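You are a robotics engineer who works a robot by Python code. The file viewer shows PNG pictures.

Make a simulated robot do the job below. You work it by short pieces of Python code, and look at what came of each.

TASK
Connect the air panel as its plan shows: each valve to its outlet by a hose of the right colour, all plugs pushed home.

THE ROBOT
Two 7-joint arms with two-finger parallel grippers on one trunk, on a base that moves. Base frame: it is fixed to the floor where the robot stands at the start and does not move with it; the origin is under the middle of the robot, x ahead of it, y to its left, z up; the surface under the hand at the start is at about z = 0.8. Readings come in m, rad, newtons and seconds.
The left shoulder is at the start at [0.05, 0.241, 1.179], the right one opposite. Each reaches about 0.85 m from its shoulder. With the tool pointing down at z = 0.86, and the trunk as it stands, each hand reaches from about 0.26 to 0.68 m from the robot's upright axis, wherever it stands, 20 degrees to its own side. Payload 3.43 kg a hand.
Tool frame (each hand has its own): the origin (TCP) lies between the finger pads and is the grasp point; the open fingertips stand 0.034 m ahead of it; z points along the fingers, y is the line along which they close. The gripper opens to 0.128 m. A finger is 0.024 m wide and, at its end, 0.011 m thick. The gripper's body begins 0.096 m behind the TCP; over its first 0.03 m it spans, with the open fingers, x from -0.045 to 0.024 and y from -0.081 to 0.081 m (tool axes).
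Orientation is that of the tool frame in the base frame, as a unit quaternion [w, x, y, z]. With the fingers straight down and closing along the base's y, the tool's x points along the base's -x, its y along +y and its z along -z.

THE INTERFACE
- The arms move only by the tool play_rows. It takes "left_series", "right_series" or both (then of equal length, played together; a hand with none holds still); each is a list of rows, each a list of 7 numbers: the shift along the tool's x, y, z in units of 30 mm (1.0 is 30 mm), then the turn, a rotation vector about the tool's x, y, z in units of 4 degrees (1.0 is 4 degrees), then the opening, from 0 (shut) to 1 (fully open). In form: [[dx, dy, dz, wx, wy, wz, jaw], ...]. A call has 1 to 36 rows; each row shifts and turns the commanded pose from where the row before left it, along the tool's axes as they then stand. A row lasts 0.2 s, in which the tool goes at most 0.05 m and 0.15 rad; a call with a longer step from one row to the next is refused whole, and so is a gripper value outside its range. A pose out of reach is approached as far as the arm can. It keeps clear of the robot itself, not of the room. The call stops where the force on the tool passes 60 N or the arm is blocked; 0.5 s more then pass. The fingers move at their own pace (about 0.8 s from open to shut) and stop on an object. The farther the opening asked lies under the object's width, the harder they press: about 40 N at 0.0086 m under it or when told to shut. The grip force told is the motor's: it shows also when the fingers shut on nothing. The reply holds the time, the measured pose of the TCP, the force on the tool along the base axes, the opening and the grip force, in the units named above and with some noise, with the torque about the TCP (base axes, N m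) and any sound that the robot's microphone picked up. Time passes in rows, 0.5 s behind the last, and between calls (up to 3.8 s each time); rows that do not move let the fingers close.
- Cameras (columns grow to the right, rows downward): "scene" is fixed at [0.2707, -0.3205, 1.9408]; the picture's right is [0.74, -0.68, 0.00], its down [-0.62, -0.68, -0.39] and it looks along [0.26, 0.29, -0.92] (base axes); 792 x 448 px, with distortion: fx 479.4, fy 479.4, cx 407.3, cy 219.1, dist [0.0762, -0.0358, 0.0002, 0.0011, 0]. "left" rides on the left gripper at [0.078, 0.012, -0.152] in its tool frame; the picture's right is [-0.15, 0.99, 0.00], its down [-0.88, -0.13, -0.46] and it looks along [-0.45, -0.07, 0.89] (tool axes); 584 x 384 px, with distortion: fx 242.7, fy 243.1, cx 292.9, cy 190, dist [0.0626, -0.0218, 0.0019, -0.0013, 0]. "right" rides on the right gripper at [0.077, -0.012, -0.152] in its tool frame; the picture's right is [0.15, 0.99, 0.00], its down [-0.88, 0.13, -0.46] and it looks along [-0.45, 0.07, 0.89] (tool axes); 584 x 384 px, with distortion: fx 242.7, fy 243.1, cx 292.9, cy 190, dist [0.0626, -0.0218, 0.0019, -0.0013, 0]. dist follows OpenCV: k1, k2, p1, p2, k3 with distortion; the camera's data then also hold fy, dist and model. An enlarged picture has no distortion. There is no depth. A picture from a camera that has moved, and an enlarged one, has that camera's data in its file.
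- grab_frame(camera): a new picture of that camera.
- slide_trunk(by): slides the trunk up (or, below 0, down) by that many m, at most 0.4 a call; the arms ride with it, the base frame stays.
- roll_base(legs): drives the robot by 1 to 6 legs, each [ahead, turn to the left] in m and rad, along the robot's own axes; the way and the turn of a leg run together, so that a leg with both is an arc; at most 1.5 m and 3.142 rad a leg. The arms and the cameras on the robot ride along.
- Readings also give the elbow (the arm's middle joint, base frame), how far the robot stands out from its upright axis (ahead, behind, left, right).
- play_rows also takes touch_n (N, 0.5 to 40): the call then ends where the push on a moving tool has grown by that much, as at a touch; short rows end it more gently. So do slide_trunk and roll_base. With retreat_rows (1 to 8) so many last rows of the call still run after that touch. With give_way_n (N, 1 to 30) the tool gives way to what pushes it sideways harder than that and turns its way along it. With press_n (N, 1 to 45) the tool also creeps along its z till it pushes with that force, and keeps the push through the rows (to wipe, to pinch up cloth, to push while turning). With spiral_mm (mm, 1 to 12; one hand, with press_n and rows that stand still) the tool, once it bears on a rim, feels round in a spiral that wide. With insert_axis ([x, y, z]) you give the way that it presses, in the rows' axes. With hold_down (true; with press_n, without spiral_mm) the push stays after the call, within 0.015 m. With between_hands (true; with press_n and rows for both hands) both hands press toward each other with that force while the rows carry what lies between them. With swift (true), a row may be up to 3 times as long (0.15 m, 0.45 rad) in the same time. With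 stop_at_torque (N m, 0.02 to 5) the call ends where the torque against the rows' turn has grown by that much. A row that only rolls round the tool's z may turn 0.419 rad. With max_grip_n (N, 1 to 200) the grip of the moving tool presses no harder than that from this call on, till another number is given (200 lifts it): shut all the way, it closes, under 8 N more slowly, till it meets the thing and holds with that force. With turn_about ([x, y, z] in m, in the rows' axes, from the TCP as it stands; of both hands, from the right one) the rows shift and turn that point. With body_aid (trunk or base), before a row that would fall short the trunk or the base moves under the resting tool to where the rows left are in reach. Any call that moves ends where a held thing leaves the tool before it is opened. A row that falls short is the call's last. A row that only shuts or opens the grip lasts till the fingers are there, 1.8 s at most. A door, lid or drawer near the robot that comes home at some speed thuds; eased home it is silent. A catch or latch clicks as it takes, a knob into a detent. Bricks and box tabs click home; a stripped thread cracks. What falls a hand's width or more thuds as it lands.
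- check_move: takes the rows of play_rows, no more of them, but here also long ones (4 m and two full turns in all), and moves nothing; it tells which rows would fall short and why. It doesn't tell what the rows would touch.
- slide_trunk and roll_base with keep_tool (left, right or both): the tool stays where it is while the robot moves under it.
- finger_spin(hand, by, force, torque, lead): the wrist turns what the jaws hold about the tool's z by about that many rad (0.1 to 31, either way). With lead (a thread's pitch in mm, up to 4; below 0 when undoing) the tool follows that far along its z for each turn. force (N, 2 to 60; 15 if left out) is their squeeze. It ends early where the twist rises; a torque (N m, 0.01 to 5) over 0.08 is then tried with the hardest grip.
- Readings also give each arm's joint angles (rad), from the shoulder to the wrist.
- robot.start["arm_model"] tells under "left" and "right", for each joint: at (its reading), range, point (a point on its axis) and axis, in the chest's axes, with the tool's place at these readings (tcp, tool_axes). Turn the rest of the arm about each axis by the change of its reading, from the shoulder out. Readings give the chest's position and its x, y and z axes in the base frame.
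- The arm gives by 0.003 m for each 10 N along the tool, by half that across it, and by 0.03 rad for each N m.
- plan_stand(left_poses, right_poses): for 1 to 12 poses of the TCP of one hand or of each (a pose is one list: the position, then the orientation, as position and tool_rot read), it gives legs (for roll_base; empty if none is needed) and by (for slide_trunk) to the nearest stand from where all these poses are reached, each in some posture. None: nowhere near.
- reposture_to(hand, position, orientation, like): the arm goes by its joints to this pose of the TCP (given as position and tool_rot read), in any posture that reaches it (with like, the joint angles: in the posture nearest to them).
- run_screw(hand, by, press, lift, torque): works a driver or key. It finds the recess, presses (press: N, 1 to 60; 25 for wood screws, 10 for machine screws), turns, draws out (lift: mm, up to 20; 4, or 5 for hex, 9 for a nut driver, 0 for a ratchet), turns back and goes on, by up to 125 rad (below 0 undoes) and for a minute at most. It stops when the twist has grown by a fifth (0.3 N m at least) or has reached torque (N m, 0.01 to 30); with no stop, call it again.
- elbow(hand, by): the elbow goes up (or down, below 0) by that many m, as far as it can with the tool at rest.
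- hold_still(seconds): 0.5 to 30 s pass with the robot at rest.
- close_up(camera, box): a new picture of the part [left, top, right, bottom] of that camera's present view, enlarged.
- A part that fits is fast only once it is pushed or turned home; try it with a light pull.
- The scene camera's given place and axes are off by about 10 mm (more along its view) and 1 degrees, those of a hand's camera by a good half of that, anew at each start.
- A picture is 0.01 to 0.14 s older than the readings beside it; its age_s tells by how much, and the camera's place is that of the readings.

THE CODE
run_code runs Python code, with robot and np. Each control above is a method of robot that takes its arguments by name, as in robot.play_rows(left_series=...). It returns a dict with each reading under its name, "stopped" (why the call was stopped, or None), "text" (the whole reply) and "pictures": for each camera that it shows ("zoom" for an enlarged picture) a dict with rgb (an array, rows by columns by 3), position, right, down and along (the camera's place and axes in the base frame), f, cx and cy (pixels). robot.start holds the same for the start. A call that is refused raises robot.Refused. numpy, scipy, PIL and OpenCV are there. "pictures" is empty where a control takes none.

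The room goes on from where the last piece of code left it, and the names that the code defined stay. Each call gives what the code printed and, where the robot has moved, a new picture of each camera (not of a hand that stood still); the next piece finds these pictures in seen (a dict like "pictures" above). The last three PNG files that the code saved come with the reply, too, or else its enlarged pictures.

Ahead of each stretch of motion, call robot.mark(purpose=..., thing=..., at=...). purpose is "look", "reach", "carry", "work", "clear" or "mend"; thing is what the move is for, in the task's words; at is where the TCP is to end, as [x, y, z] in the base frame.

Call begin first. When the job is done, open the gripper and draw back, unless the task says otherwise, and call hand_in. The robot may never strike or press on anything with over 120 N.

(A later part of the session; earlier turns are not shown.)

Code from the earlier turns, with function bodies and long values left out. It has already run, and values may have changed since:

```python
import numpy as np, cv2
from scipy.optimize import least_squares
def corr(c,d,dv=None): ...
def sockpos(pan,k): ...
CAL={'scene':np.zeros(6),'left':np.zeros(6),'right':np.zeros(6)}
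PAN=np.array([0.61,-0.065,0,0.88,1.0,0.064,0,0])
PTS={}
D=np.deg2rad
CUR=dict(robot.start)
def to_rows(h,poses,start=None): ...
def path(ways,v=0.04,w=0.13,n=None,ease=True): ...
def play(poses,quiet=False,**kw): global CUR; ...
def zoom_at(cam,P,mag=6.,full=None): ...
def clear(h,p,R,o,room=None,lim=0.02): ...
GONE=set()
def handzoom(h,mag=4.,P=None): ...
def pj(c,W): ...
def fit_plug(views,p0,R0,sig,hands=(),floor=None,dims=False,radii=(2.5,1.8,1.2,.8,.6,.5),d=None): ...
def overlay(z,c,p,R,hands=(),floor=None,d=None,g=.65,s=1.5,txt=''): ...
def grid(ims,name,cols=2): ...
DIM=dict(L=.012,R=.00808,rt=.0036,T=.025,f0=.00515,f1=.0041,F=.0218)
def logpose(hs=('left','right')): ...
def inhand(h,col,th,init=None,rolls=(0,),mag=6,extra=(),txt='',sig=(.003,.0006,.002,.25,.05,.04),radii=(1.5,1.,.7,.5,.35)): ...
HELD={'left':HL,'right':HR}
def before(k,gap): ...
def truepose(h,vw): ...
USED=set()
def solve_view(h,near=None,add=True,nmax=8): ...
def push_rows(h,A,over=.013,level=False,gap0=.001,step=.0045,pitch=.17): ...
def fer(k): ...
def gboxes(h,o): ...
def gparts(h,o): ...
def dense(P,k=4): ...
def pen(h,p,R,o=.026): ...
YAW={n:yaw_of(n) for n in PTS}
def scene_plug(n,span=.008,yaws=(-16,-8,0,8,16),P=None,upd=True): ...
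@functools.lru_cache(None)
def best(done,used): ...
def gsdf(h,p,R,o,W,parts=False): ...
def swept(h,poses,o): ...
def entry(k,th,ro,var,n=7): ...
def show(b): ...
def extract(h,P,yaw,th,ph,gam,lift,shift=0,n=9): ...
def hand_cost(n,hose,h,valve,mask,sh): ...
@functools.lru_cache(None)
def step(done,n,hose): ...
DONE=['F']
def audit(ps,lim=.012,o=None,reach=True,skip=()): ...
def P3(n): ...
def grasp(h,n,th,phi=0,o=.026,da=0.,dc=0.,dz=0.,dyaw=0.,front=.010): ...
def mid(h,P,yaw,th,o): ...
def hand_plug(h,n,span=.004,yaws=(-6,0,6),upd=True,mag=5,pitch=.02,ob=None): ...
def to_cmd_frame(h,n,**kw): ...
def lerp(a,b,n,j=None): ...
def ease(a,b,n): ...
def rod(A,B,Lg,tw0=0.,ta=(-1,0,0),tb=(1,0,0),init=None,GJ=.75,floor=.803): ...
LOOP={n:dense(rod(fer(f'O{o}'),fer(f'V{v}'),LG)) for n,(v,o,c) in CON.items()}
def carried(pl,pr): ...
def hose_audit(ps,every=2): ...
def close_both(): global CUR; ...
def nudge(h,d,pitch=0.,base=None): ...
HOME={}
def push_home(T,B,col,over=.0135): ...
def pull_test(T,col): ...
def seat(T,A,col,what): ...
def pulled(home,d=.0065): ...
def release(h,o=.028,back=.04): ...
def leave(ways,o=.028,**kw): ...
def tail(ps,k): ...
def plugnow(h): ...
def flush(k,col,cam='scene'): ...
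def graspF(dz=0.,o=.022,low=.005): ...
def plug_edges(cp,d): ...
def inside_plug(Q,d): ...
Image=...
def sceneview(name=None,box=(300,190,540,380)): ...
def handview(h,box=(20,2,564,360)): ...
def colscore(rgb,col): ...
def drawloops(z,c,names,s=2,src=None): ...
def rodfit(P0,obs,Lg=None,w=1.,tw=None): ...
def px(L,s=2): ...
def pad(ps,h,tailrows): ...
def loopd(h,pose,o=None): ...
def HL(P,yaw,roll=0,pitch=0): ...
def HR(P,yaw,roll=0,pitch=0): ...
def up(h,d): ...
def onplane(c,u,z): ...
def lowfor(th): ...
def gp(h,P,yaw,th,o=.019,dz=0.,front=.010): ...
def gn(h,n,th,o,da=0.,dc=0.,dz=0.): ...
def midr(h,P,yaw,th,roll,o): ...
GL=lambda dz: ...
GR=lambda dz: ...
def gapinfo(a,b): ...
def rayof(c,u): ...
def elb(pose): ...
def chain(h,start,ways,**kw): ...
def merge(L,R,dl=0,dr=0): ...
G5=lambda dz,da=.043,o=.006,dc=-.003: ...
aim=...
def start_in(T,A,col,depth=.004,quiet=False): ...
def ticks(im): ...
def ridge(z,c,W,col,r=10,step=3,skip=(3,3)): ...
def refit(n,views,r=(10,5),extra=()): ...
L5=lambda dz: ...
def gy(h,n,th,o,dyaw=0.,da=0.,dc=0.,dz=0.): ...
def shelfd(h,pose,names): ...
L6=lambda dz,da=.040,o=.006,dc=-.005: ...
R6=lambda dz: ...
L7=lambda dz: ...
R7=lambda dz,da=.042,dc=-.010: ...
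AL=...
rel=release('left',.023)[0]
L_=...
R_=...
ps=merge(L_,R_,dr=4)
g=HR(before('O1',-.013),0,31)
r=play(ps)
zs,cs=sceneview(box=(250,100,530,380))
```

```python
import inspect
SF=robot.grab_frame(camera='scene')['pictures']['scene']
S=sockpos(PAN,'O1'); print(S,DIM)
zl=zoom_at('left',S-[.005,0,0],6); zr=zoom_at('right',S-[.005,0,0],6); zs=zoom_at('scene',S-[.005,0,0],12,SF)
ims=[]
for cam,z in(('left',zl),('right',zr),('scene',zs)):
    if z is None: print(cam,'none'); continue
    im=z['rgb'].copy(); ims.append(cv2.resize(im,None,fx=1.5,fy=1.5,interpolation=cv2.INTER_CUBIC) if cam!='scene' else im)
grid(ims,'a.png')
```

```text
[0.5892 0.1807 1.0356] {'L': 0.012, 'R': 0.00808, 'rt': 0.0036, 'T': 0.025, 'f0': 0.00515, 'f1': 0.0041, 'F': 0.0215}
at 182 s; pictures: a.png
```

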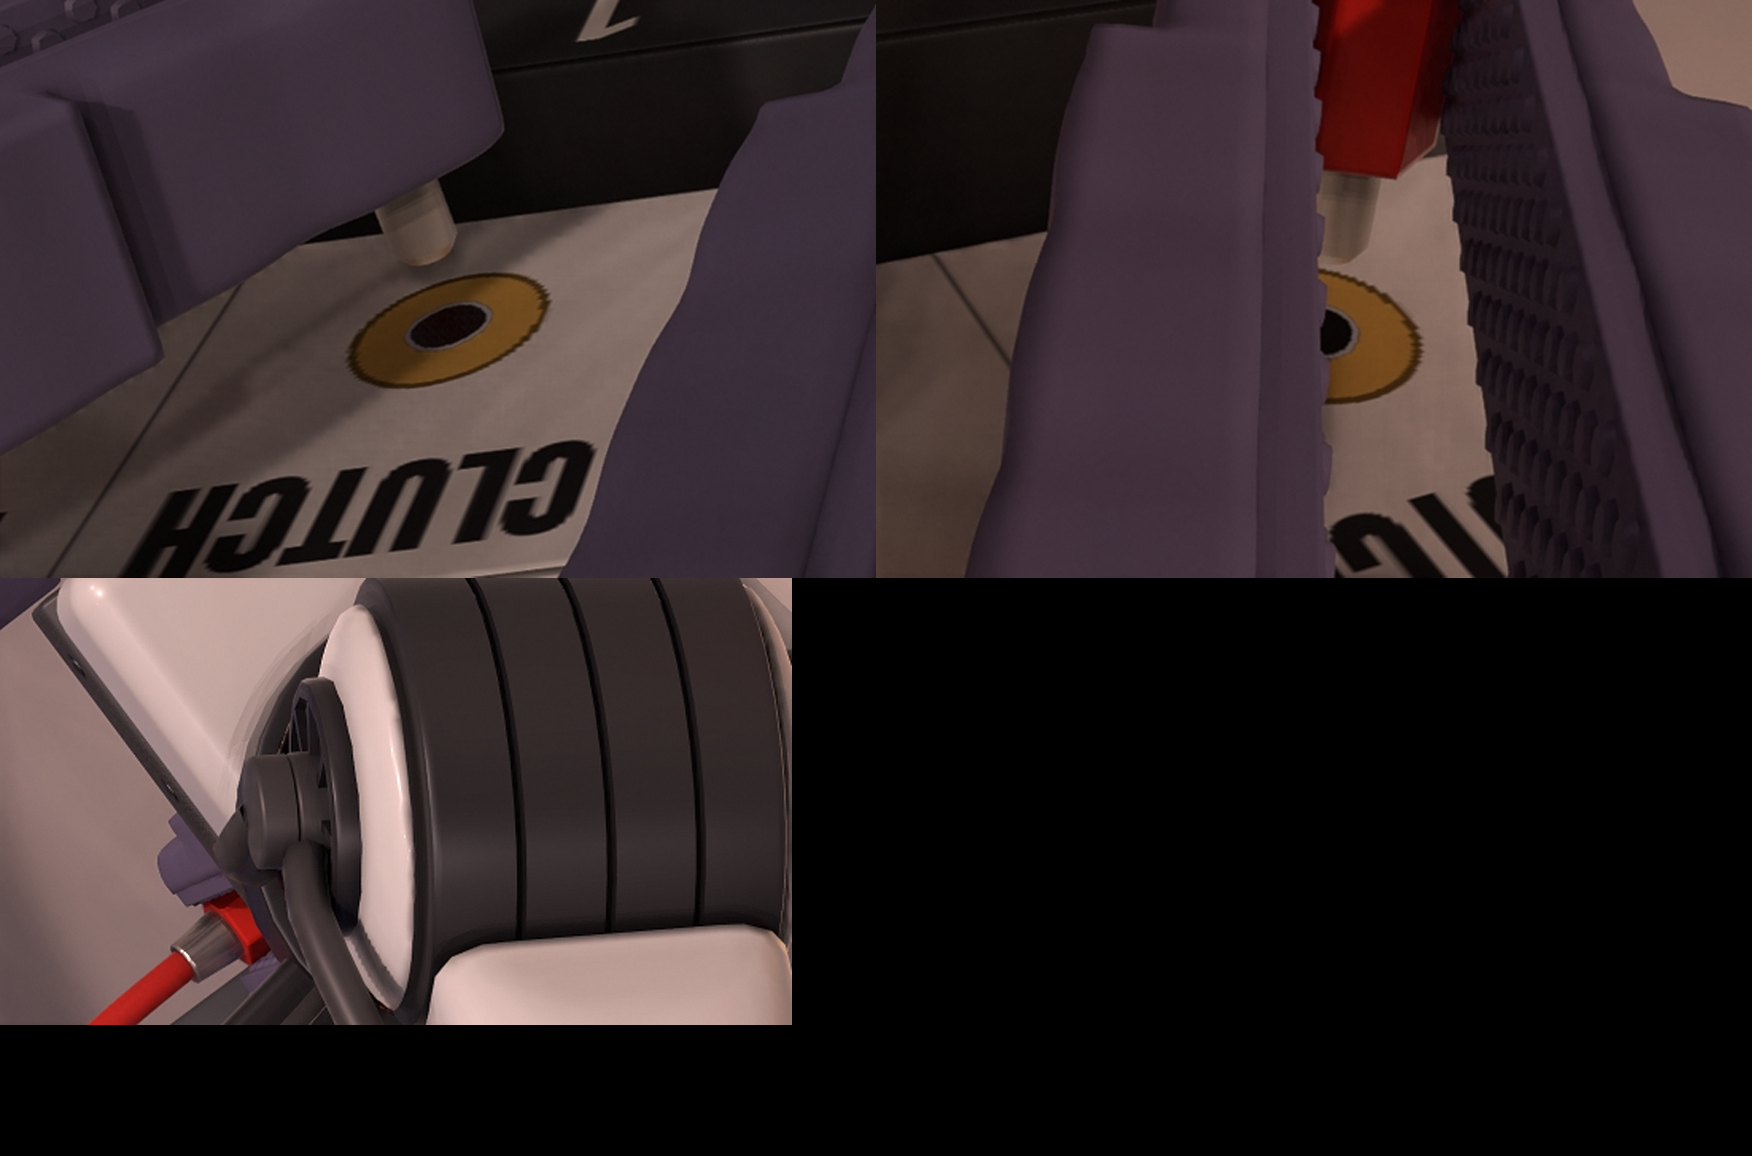

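```python
from scipy.ndimage import map_coordinates
def ringfit(h,z,S,okfun=lambda u:np.ones(len(u),bool),r=.011):
    im=z['rgb'].astype(float); f=(im[...,0]-im[...,2])/(im.sum(2)+20)
    x=np.zeros(6); t=np.linspace(0,6.283,90,endpoint=False); P=S+r*np.c_[0*t,np.cos(t),np.sin(t)]
    for rad in(14,8,4,3):
        c=corr(z,CAL[h],x); u=pj(c,P); tg=np.roll(u,-1,0)-np.roll(u,1,0); n=np.c_[tg[:,1],-tg[:,0]]; n/=np.linalg.norm(n,axis=1)[:,None]; n*=np.sign(((u-u.mean(0))*n).sum(1))[:,None]
        s=np.arange(-rad,rad+.01,.25); Q=u[:,None]+s[None,:,None]*n[:,None]; v=map_coordinates(f,[Q[...,1],Q[...,0]],order=1); g=-(v[:,8:]-v[:,:-8]); i=g.argmax(1); ok=(g.max(1)>.05)&okfun(u)
        E=u+s[i+4][:,None]*n
        def res(x): return np.r_[((pj(corr(z,CAL[h],x),P)-E)*n).sum(1)[ok]/.7,x/np.r_[[.0008]*3,[.001]*3]]
        so=least_squares(res,x,x_scale=.001,loss='soft_l1'); x=so.x
    print(h,'n',ok.sum(),'rms',np.sqrt((so.fun[:-6]**2).mean()).round(2),np.round(x*1e3,2)); return x
vl=ringfit('left',zl,S); vr=ringfit('right',zr,S,lambda u:u[:,0]>306)
cl=corr(zl,CAL['left'],vl); cr=corr(zr,CAL['right'],vr)
tp,tR=truepose('right',vr); hands=[(tp,tR,CUR['right_opening'])]
p=tp+tR@HELD['right'][0]; R=tR@HELD['right'][1]
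zh=handzoom('right',6); ch=corr(zh,CAL['right'],vr)
p2,R2,i2=fit_plug([(zh,ch),(zl,cl)],p,R,(.002,.0015,.002,.2,.04,.03),hands,radii=(1.5,1.2,.8,.6,.45,.35))
print(np.round((p2+R2[:,0]*DIM['T']-S)*1e3,1),np.rad2deg(R2[1:,0]).round(1),i2)
ims=[]
for z,c in((zl,cl),(zh,ch)):
    im=overlay(z,c,p2,R2,hands); t=np.linspace(0,6.283,40)
    for x in pj(c,S+.011*np.c_[0*t,np.cos(t),np.sin(t)])*1.5+.25: cv2.circle(im,(int(round(x[0])),int(round(x[1]))),1,(0,255,255),-1)
    ims.append(im)
grid(ims,'a.png')
```

```text
left n 90 rms 0.61 [-1.18  0.84  1.81  0.07 -0.06 -0.25]
right n 38 rms 0.7 [-0.07 -0.53  0.1  -0.08  0.19  0.06]
[-9.5  0.6 -0.6] [-0.1  1. ] {'x': array([ 0.0002, -0.0002, -0.0002,  0.0112, -0.0164,  0.0082]), 'd': {'L': 0.012, 'R': 0.00808, 'rt': 0.0036, 'T': 0.025, 'f0': 0.00515, 'f1': 0.0041, 'F': 0.0215}, 'n': 131, 'inl': 0.7862595419847328, 'cost': np.float64(21.843598045189573)}
at 182 s; pictures: a.png
```

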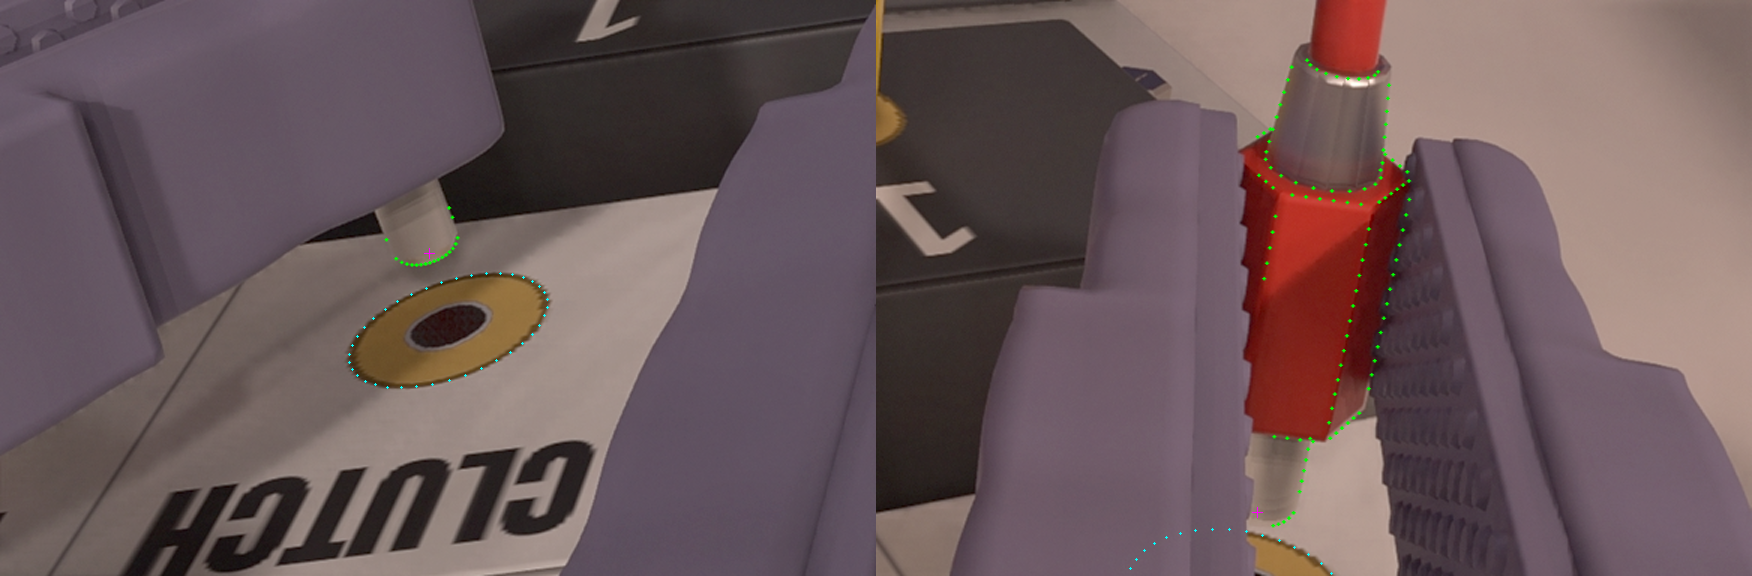

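```python
HELD['right']=(tR.T@(p2-tp),tR.T@R2)
AR=dict(e=p2+R2[:,0]*DIM['T']-S,axis=R2[:,0],tip=p2+R2[:,0]*DIM['T'],ims=ims,tp=tp,tR=tR)
_solve_view=solve_view
def solve_view(h,near=None,add=True,nmax=8):
    x,ks,rms=_solve_view(h,near,add,nmax)
    if not ks and h in VFIX: return VFIX[h],ks,rms
    return x,ks,rms
VFIX={'right':vr}
ok,B=seat({'right':'O1'},{'right':AR},'R','red hose, valve 2 to CLUTCH')
```

```text
t 182.8 stopped: None
  right [0.563  0.1647 1.0612] err mm [-0.1 -0.6 -0.6] rot err deg [-0.05  0.2   0.31] F [-2.3, -0.3, -1.9] open 0.0144 grip 40.4 q [1.71, -0.103, -1.511, 0.852, -1.262, 1.194, -2.194]
  | right joints allow a turn about the tool's z of: [5.411, -0.698]
right O1 rings 0 None true-cmd [-2.2 -0.  -1. ] | tip-socket hand [ 3.1  0.1 -1.7] both [ 3.1  0.1 -1.7] axis deg [ 0.2 -0.1] inl 0.77 0.77 moved in hand [ 0.4  0.5 -0.9]
   (hand camera only) [ 3.1  0.1 -1.7]
RESULT {'right': 'O1'} not entered
at 183 s; pictures: scene, right, a.png
```

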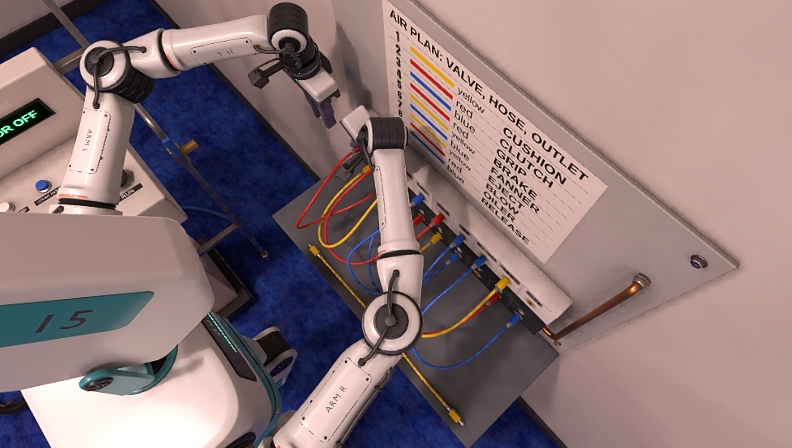

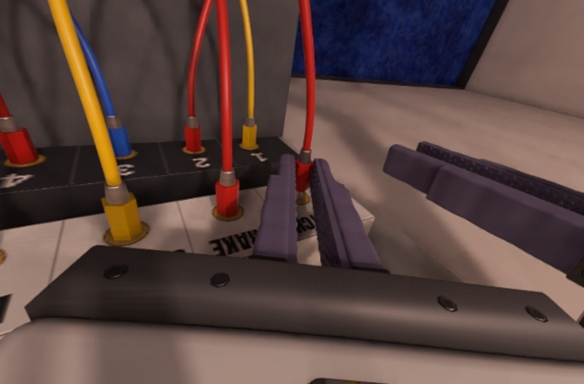

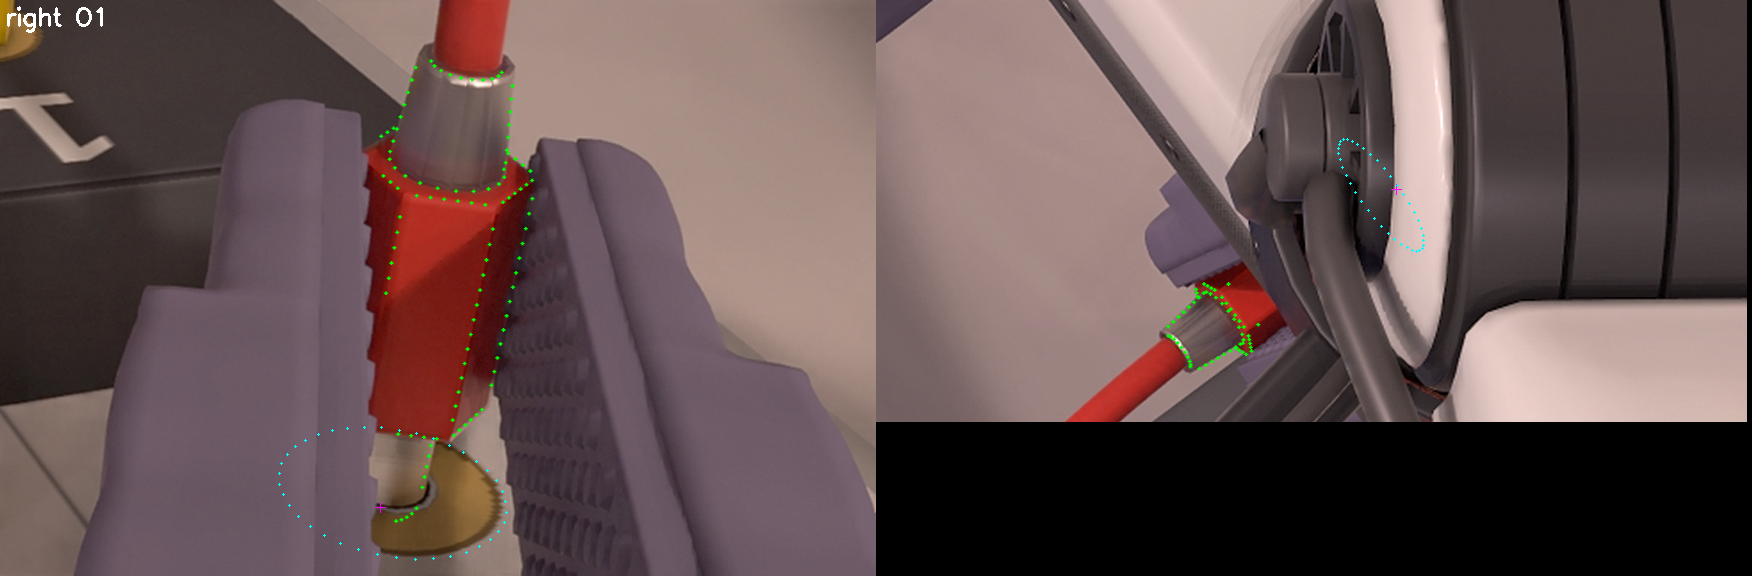

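```python
T={'right':'O1'}
B['right']['e'][0]=.0028
ok,snaps,B=push_home(T,B,'R'); print(ok,snaps)
grid(B['right']['ims'],'a.png')
if ok or snaps:
    robot.mark(purpose='work',thing='red hose, valve 2 to CLUTCH, light pull',at=pulled(HOME['right'])[0].tolist())
    ok,B=pull_test(T,'R'); print('holds',ok,CUR['right_contact_force'])
    grid(B['right']['ims'],'a.png')
```

```text
t 184.2 stopped: None
  right [0.5719 0.1658 1.062 ] err mm [-12.7   0.4   0.3] rot err deg [-0.39  1.74  1.08] F [-23.7, -7.8, -1.8] open 0.0144 grip 40.0 q [1.707, -0.157, -1.504, 0.731, -1.253, 1.223, -2.26]
  | right joints allow a turn about the tool's z of: [5.411, -0.698]
  | heard: snap
right O1 rings 0 None true-cmd [-13.6   0.5  -0.4] | tip-socket hand [13.1  0.2 -0.3] both [13.1  0.2 -0.3] axis deg [-0.   0.8] inl 0.92 0.92 moved in hand [ 0.2  0.3 -0.3]
   (hand camera only) [13.1  0.2 -0.3]
True 1
t 185.1 stopped: None
  right [0.571  0.1661 1.0612] err mm [ 5.5  0.8 -0.6] rot err deg [-0.01 -0.6  -0.26] F [8.5, 1.6, -2.6] open 0.0144 grip 40.3 q [1.71, -0.113, -1.511, 0.824, -1.274, 1.187, -2.204]
  | right joints allow a turn about the tool's z of: [5.411, -0.698]
right O1 rings 0 None true-cmd [ 4.8  0.3 -0.6] | tip-socket hand [13.1 -0.1  0.2] both [13.1 -0.1  0.2] axis deg [-0.5  1.8] inl 0.88 0.88 moved in hand [ 0.3  0.4 -0.4]
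   (hand camera only) [13.1 -0.1  0.2]
holds True [8.5, 1.6, -2.6]
at 185 s; pictures: scene, right, a.png
```

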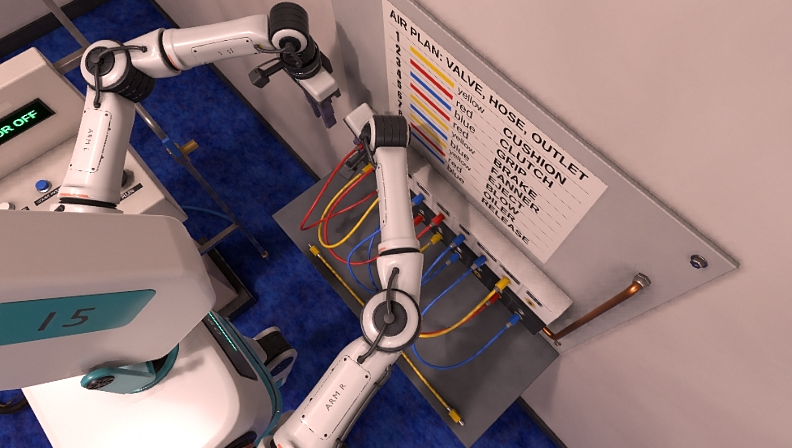

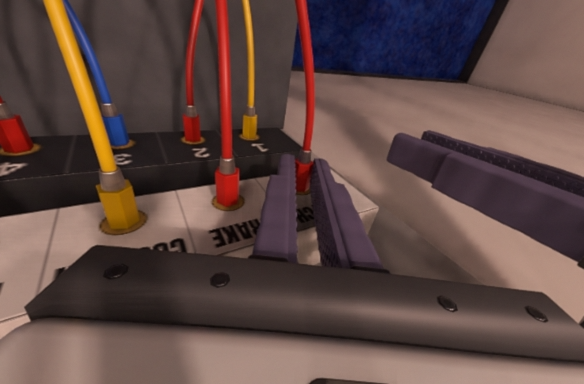

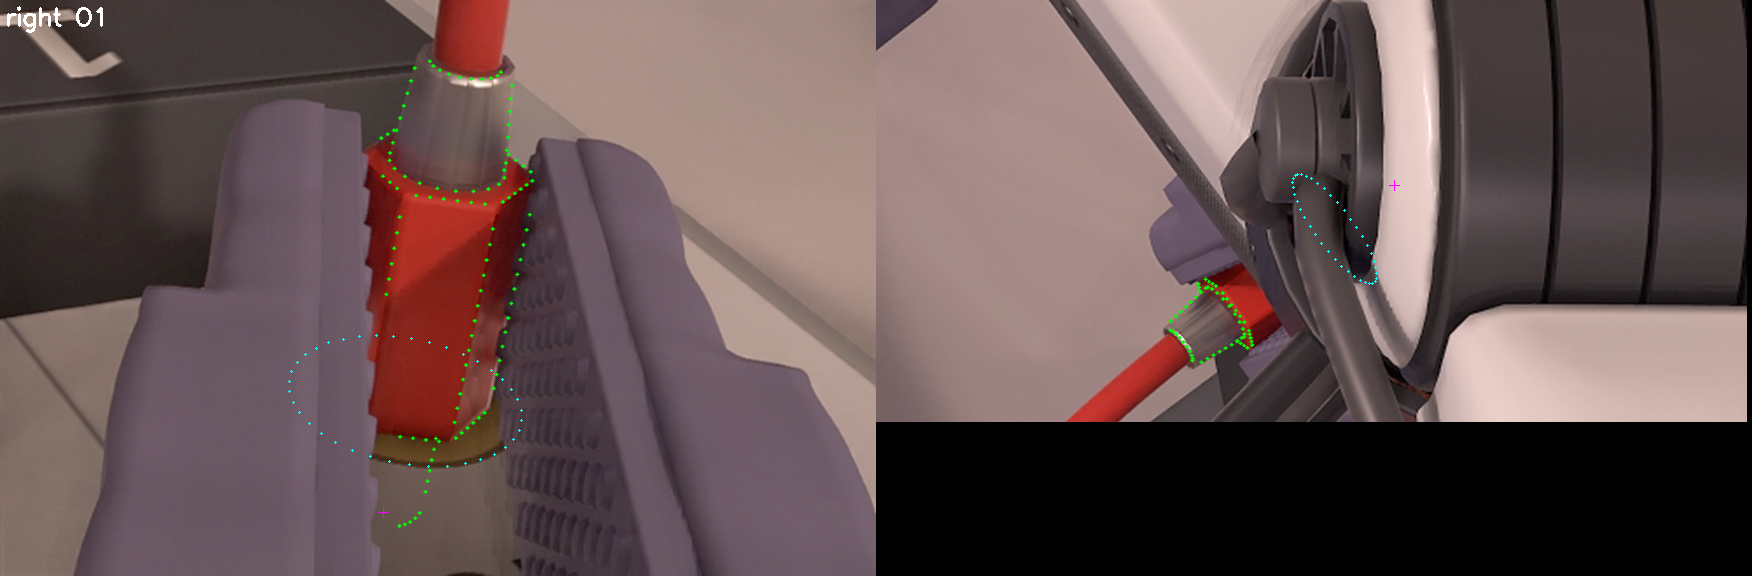

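```python
USED.add('O1'); DONE.append('B'); GONE.add('h7'); VFIX={}
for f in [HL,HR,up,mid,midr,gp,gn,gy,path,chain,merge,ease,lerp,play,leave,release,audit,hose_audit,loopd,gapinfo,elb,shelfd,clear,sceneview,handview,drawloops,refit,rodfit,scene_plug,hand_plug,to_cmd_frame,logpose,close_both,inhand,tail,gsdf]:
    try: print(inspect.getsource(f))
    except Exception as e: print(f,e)
```

```text
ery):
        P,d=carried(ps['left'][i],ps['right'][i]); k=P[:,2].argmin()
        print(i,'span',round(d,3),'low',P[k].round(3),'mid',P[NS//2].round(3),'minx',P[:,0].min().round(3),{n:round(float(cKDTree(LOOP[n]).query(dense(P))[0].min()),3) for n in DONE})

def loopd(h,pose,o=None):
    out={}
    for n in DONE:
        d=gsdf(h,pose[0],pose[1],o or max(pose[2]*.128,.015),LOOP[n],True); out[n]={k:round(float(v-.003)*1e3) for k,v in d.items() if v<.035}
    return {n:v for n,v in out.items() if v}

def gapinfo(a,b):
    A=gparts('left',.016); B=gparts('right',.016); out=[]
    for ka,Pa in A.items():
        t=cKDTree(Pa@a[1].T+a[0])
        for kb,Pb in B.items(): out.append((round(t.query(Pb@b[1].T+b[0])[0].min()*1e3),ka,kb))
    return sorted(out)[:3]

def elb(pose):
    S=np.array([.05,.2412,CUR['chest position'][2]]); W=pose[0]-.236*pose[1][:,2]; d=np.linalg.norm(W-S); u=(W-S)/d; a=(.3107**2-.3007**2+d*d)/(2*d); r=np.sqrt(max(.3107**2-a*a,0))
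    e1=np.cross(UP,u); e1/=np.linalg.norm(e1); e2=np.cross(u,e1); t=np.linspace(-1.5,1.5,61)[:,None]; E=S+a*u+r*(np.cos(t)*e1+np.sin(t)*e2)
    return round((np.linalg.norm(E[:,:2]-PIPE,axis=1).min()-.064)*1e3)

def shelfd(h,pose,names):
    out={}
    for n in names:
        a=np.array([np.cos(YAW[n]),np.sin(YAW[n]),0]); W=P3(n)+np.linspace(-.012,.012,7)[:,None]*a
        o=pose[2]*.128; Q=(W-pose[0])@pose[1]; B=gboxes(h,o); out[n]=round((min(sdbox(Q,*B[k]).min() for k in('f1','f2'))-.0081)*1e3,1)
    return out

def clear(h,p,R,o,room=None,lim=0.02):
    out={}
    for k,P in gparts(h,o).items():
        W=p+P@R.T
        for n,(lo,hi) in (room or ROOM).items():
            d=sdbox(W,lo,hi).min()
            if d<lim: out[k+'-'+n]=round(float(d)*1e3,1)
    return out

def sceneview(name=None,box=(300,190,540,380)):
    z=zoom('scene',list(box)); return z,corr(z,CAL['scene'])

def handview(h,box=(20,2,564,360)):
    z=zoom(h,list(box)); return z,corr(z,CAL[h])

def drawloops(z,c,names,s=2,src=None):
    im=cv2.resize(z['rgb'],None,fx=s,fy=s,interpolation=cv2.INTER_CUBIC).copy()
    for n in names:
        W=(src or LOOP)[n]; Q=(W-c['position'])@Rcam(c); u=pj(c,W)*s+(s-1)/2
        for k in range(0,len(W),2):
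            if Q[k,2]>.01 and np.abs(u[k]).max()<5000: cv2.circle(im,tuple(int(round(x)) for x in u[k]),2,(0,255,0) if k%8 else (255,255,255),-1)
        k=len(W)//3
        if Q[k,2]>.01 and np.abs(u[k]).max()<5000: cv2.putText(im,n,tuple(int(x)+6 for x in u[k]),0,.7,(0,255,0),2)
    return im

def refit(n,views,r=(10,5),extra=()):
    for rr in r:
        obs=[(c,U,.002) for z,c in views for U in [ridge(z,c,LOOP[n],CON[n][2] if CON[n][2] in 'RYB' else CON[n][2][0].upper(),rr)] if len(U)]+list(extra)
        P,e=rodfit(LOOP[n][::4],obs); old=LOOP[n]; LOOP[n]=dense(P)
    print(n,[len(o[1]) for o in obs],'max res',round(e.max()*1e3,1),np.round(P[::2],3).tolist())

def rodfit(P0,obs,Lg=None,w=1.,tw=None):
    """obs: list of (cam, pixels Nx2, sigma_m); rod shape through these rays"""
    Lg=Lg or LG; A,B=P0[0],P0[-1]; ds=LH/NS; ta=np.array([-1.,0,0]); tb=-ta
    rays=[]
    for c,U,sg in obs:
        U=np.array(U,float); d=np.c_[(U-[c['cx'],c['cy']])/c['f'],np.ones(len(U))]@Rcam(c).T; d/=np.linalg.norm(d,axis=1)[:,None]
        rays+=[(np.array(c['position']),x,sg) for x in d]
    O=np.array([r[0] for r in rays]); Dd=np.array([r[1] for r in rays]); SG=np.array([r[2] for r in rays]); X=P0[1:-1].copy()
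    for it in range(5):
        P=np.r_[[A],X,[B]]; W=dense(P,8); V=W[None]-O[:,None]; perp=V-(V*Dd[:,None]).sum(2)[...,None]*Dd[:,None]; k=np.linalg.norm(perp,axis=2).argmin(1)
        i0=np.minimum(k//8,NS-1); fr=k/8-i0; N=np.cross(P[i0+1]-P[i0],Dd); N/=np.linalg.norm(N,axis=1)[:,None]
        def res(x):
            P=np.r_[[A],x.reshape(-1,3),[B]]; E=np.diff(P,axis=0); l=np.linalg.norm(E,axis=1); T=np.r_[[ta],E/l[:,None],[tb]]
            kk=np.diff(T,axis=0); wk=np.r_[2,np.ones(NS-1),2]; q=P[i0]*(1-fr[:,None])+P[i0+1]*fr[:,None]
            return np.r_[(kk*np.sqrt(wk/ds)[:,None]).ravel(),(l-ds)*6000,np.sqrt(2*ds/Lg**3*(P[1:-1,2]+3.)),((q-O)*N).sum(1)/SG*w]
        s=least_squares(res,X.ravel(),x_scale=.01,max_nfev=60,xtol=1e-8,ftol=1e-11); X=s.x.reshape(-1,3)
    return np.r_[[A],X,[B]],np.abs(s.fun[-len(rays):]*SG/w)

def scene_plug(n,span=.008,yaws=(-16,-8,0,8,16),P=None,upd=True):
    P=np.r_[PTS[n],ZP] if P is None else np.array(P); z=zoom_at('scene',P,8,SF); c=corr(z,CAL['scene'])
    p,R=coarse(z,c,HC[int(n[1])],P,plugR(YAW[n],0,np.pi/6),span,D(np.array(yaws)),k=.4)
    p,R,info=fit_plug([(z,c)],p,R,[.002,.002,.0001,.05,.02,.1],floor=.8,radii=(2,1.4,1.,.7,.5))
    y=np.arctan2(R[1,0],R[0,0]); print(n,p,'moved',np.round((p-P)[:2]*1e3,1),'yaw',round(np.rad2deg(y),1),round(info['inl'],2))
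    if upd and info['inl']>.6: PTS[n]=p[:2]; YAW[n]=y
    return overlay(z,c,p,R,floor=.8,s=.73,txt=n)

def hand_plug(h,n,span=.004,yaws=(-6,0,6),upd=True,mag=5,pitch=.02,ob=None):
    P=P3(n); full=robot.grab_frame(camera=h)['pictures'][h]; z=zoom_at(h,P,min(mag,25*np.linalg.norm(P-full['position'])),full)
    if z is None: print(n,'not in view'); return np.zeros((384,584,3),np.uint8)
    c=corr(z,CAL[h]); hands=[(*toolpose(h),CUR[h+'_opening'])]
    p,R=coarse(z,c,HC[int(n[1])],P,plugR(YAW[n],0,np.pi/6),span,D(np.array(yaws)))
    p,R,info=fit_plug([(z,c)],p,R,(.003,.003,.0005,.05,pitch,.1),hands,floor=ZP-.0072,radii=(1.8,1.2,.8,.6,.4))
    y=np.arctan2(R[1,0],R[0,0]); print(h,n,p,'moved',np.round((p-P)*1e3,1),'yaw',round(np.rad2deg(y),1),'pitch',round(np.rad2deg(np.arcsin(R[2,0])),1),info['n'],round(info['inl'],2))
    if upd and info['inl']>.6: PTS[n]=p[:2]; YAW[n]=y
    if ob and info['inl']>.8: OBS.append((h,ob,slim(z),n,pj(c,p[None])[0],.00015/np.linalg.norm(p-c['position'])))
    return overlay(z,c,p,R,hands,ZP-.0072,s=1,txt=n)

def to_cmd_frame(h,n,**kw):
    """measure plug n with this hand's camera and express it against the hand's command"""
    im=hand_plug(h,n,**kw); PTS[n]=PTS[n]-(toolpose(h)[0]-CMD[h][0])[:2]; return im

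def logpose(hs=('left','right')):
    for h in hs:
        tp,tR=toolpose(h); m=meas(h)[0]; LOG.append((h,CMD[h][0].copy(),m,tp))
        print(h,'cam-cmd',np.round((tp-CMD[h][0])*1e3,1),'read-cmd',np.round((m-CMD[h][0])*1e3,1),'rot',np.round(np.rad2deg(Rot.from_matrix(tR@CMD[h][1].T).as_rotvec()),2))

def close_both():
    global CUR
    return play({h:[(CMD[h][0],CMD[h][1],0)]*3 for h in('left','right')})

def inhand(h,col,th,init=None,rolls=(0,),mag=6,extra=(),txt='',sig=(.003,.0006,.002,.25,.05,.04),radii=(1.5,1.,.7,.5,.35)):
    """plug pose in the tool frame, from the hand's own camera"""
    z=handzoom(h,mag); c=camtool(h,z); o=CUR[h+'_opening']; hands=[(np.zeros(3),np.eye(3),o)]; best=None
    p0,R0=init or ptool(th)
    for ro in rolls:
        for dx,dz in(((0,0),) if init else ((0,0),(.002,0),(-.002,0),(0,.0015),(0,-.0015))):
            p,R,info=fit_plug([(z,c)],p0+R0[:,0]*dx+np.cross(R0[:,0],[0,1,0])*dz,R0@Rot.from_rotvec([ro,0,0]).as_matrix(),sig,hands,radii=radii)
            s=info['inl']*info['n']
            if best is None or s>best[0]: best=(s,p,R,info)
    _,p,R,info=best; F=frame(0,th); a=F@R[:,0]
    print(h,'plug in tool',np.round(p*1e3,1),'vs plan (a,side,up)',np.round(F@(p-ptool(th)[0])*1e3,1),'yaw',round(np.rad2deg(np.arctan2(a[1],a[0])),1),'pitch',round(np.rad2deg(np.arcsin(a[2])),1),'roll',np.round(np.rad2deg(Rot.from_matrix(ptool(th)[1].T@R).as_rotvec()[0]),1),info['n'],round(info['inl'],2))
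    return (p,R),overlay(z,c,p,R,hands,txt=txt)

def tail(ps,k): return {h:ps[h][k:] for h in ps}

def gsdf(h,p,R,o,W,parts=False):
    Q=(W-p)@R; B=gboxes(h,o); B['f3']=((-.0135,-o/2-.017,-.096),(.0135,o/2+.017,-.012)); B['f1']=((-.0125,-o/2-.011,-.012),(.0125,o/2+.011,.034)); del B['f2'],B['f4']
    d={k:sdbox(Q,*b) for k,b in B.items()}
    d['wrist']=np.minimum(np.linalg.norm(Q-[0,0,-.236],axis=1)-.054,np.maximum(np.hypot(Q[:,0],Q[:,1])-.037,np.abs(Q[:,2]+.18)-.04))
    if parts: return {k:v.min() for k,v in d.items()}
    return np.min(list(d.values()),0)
at 185 s; pictures: none, as the robot has not moved
```

```python
SF=robot.grab_frame(camera='scene')['pictures']['scene']
zs,cs=sceneview(box=(270,130,440,300)); zl,cl=handview('left'); zr,cr=handview('right')
ims=[drawloops(zs,cs,DONE,2),drawloops(zl,cl,DONE,1.5),drawloops(zr,cr,DONE,1.5)]
print([i.shape for i in ims])
grid(ims,'a.png')
print(PTS['h8L'],PTS['h8R'],np.rad2deg(YAW['h8L']),np.rad2deg(YAW['h8R']))
grid([scene_plug('h8L'),scene_plug('h8R')],'b.png')
```

```text
[(894, 1584, 3), (578, 876, 3), (578, 876, 3)]
[0.3673 0.144 ] [ 0.3759 -0.3551] 91.01617531121302 -88.90799690796264
h8L [0.3672 0.1455 0.808 ] moved [-0.   1.5] yaw 91.2 0.88
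h8R [ 0.3676 -0.3535  0.8078] moved [-8.3  1.6] yaw -93.1 0.39
at 185 s; pictures: b.png
```

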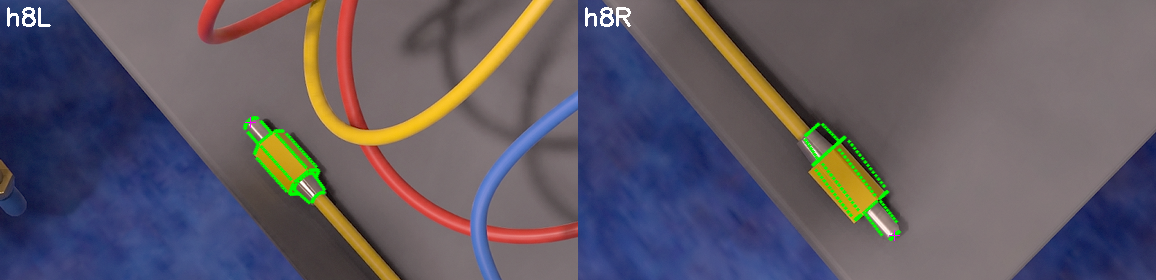

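View /workdir/runs/start0/a.png

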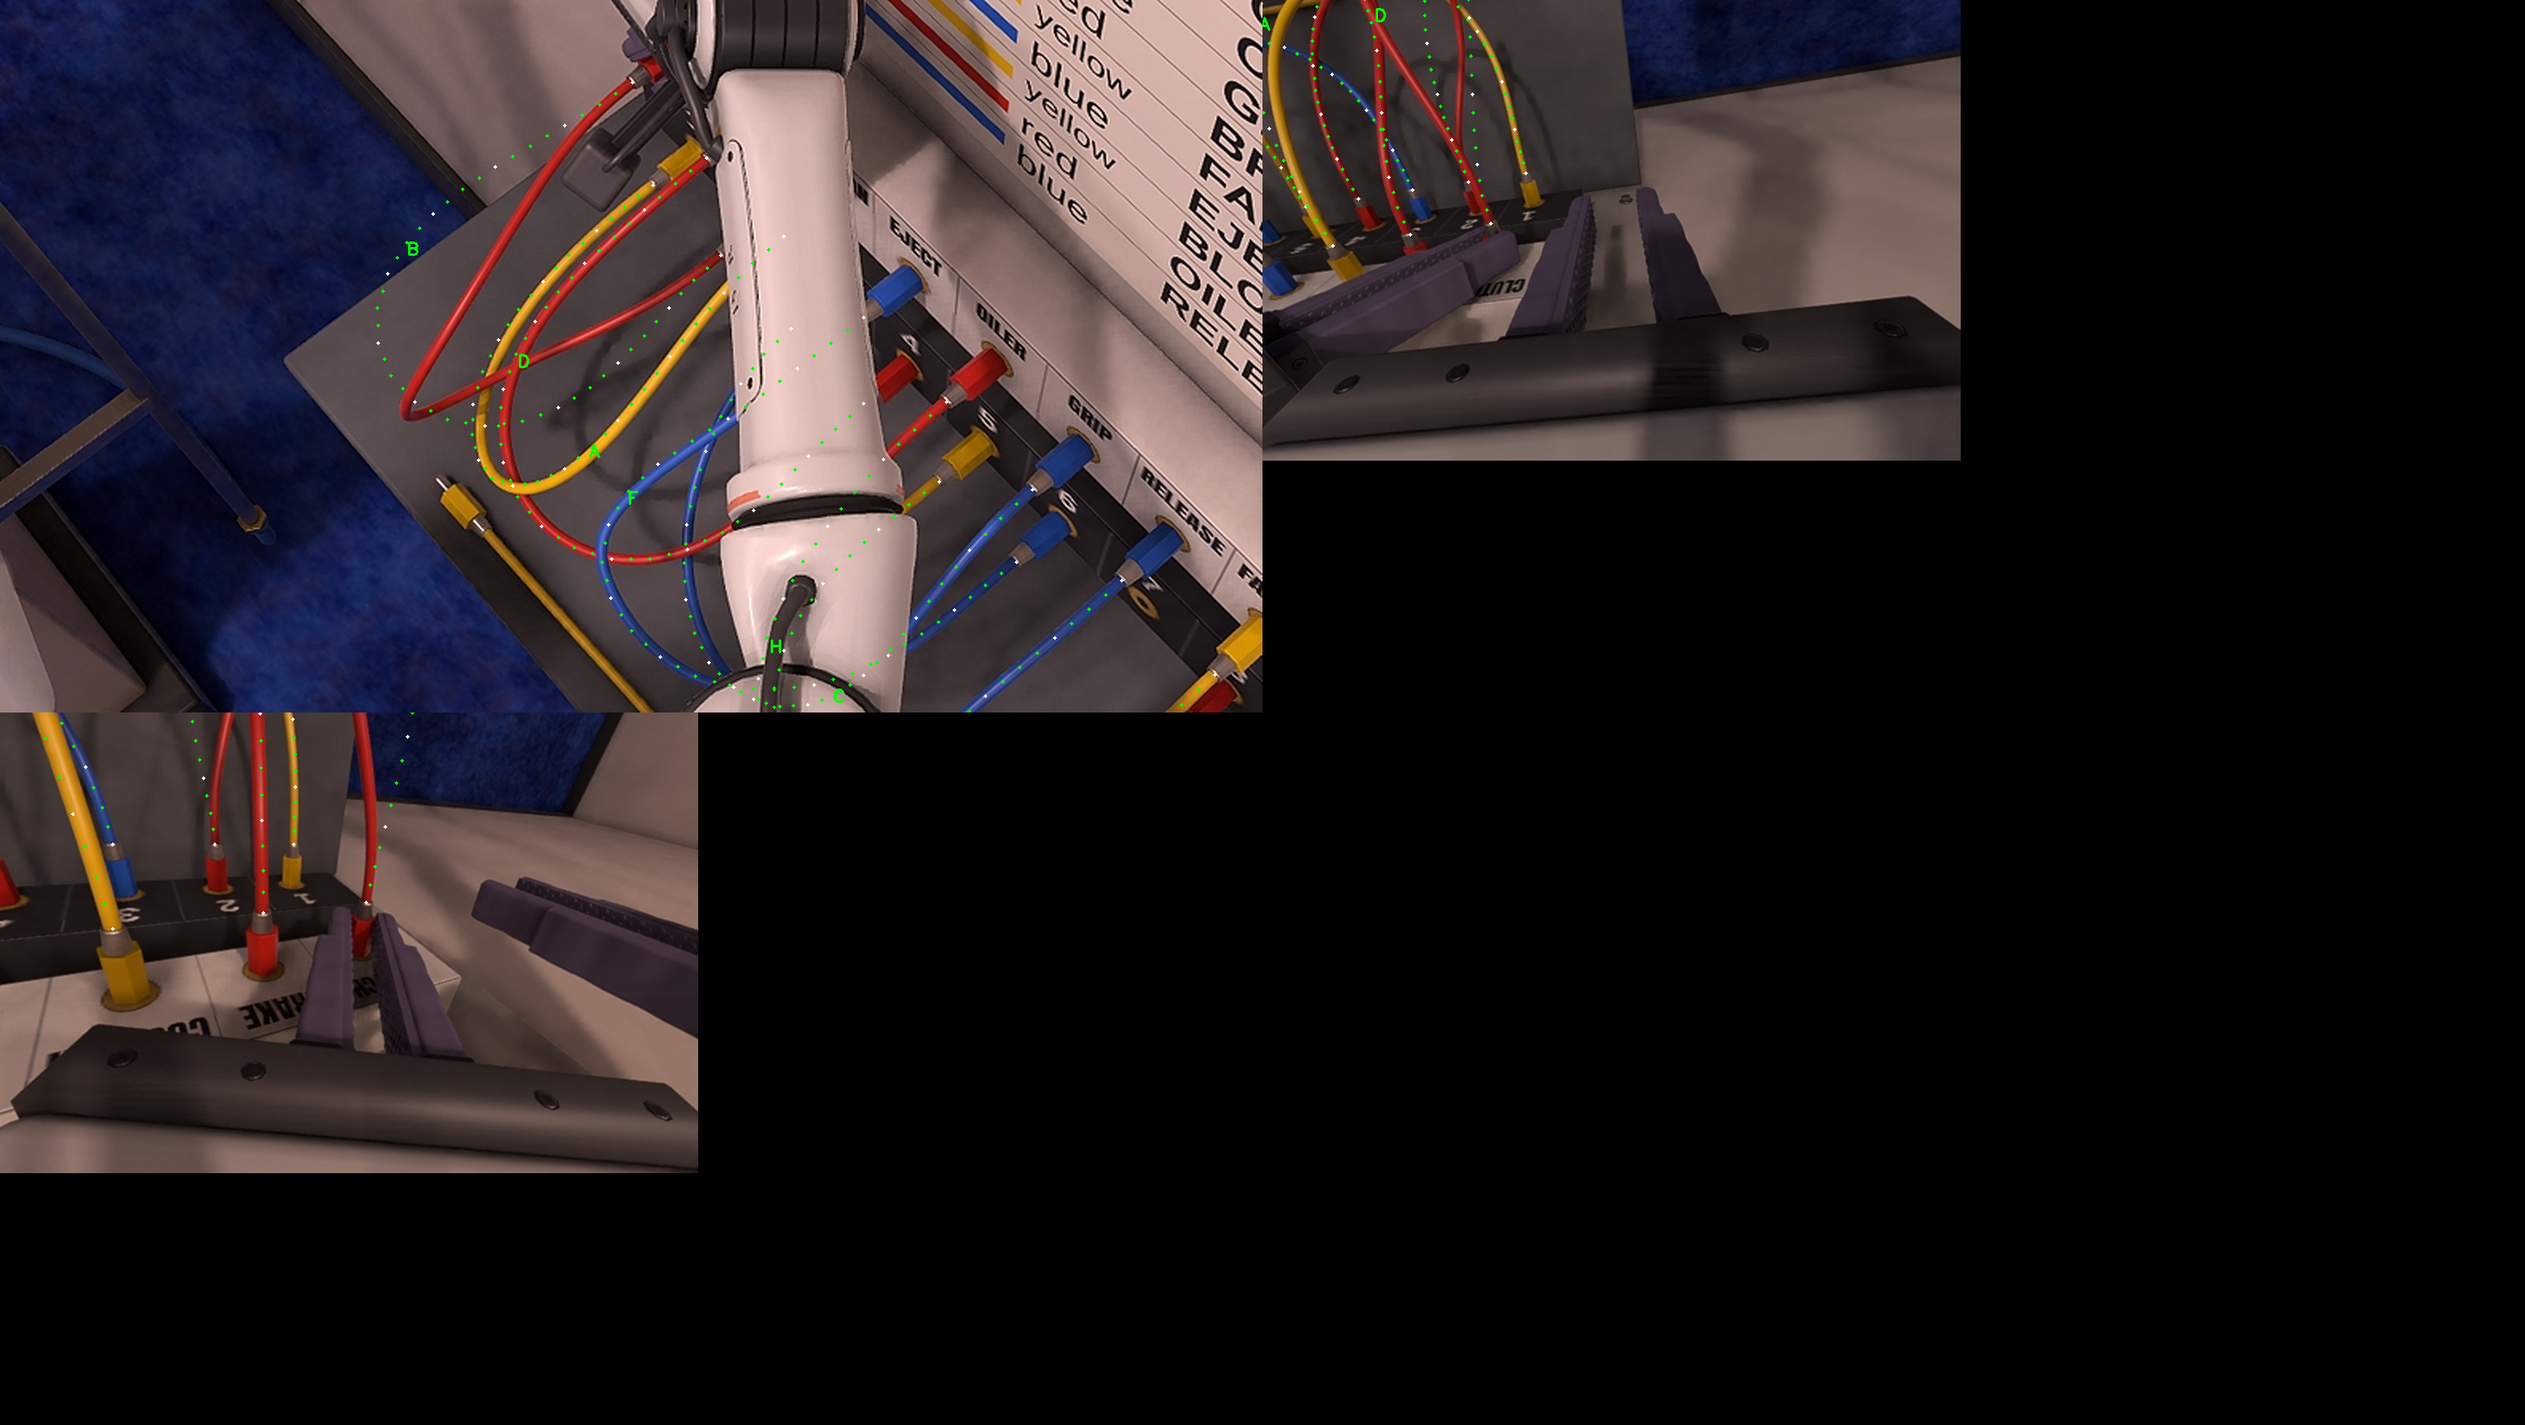

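```python
k=2576/3168
us=np.array([(620,103),(580,148),(540,208),(500,275),(460,340),(425,395),(414,415),(425,425),(470,405),(560,360),(640,320),(720,272)])/k/2
ul=(np.array([(1512,190),(1490,150),(1460,105),(1430,58),(1405,18),(1490,160),(1487,120),(1490,70),(1488,30)])-[1288,0])/k/1.5
ur=(np.array([(379,880),(380,820),(374,770),(368,735),(219,840),(224,790),(233,735)])-[0,727])/k/1.5
P0=LOOP['B'][::4].copy(); t=np.linspace(0,1,len(P0)); 
print(P0[::2].round(3))
P0[:,1]=P0[0,1]+(P0[-1,1]-P0[0,1])*t+.04*np.sin(np.pi*t)**2
P,e=rodfit(P0,[(cs,us,.002),(cl,ul,.002),(cr,ur,.002)]); print(e.max(),P[::2].round(3))
LOOP['B']=dense(P)
PTS['h8R']=np.array([.364,-.355]); YAW['h8R']=D(-91)
b=scene_plug('h8R',span=.006,yaws=(-4,0,4))
ims=[drawloops(zs,cs,['B'],1.1),drawloops(zl,cl,['B'],1.2),drawloops(zr,cr,['B'],1.2),b]
grid(ims,'a.png')
```

```text
[[0.555 0.181 1.036]
 [0.514 0.185 1.033]
 [0.475 0.194 1.025]
 [0.437 0.202 1.01 ]
 [0.402 0.202 0.988]
 [0.377 0.189 0.957]
 [0.375 0.164 0.925]
 [0.397 0.137 0.904]
 [0.434 0.12  0.901]
 [0.475 0.115 0.909]
 [0.514 0.118 0.92 ]
 [0.555 0.121 0.926]]
0.0028491972996312204 [[0.555 0.181 1.036]
 [0.514 0.179 1.031]
 [0.475 0.167 1.025]
 [0.437 0.153 1.016]
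 [0.399 0.144 1.001]
 [0.37  0.145 0.973]
 [0.368 0.153 0.933]
 [0.397 0.157 0.906]
 [0.438 0.15  0.902]
 [0.476 0.138 0.911]
 [0.515 0.126 0.922]
 [0.555 0.121 0.926]]
h8R [ 0.3657 -0.3536  0.8078] moved [1.7 1.4] yaw -88.6 0.92
at 185 s; pictures: a.png
```

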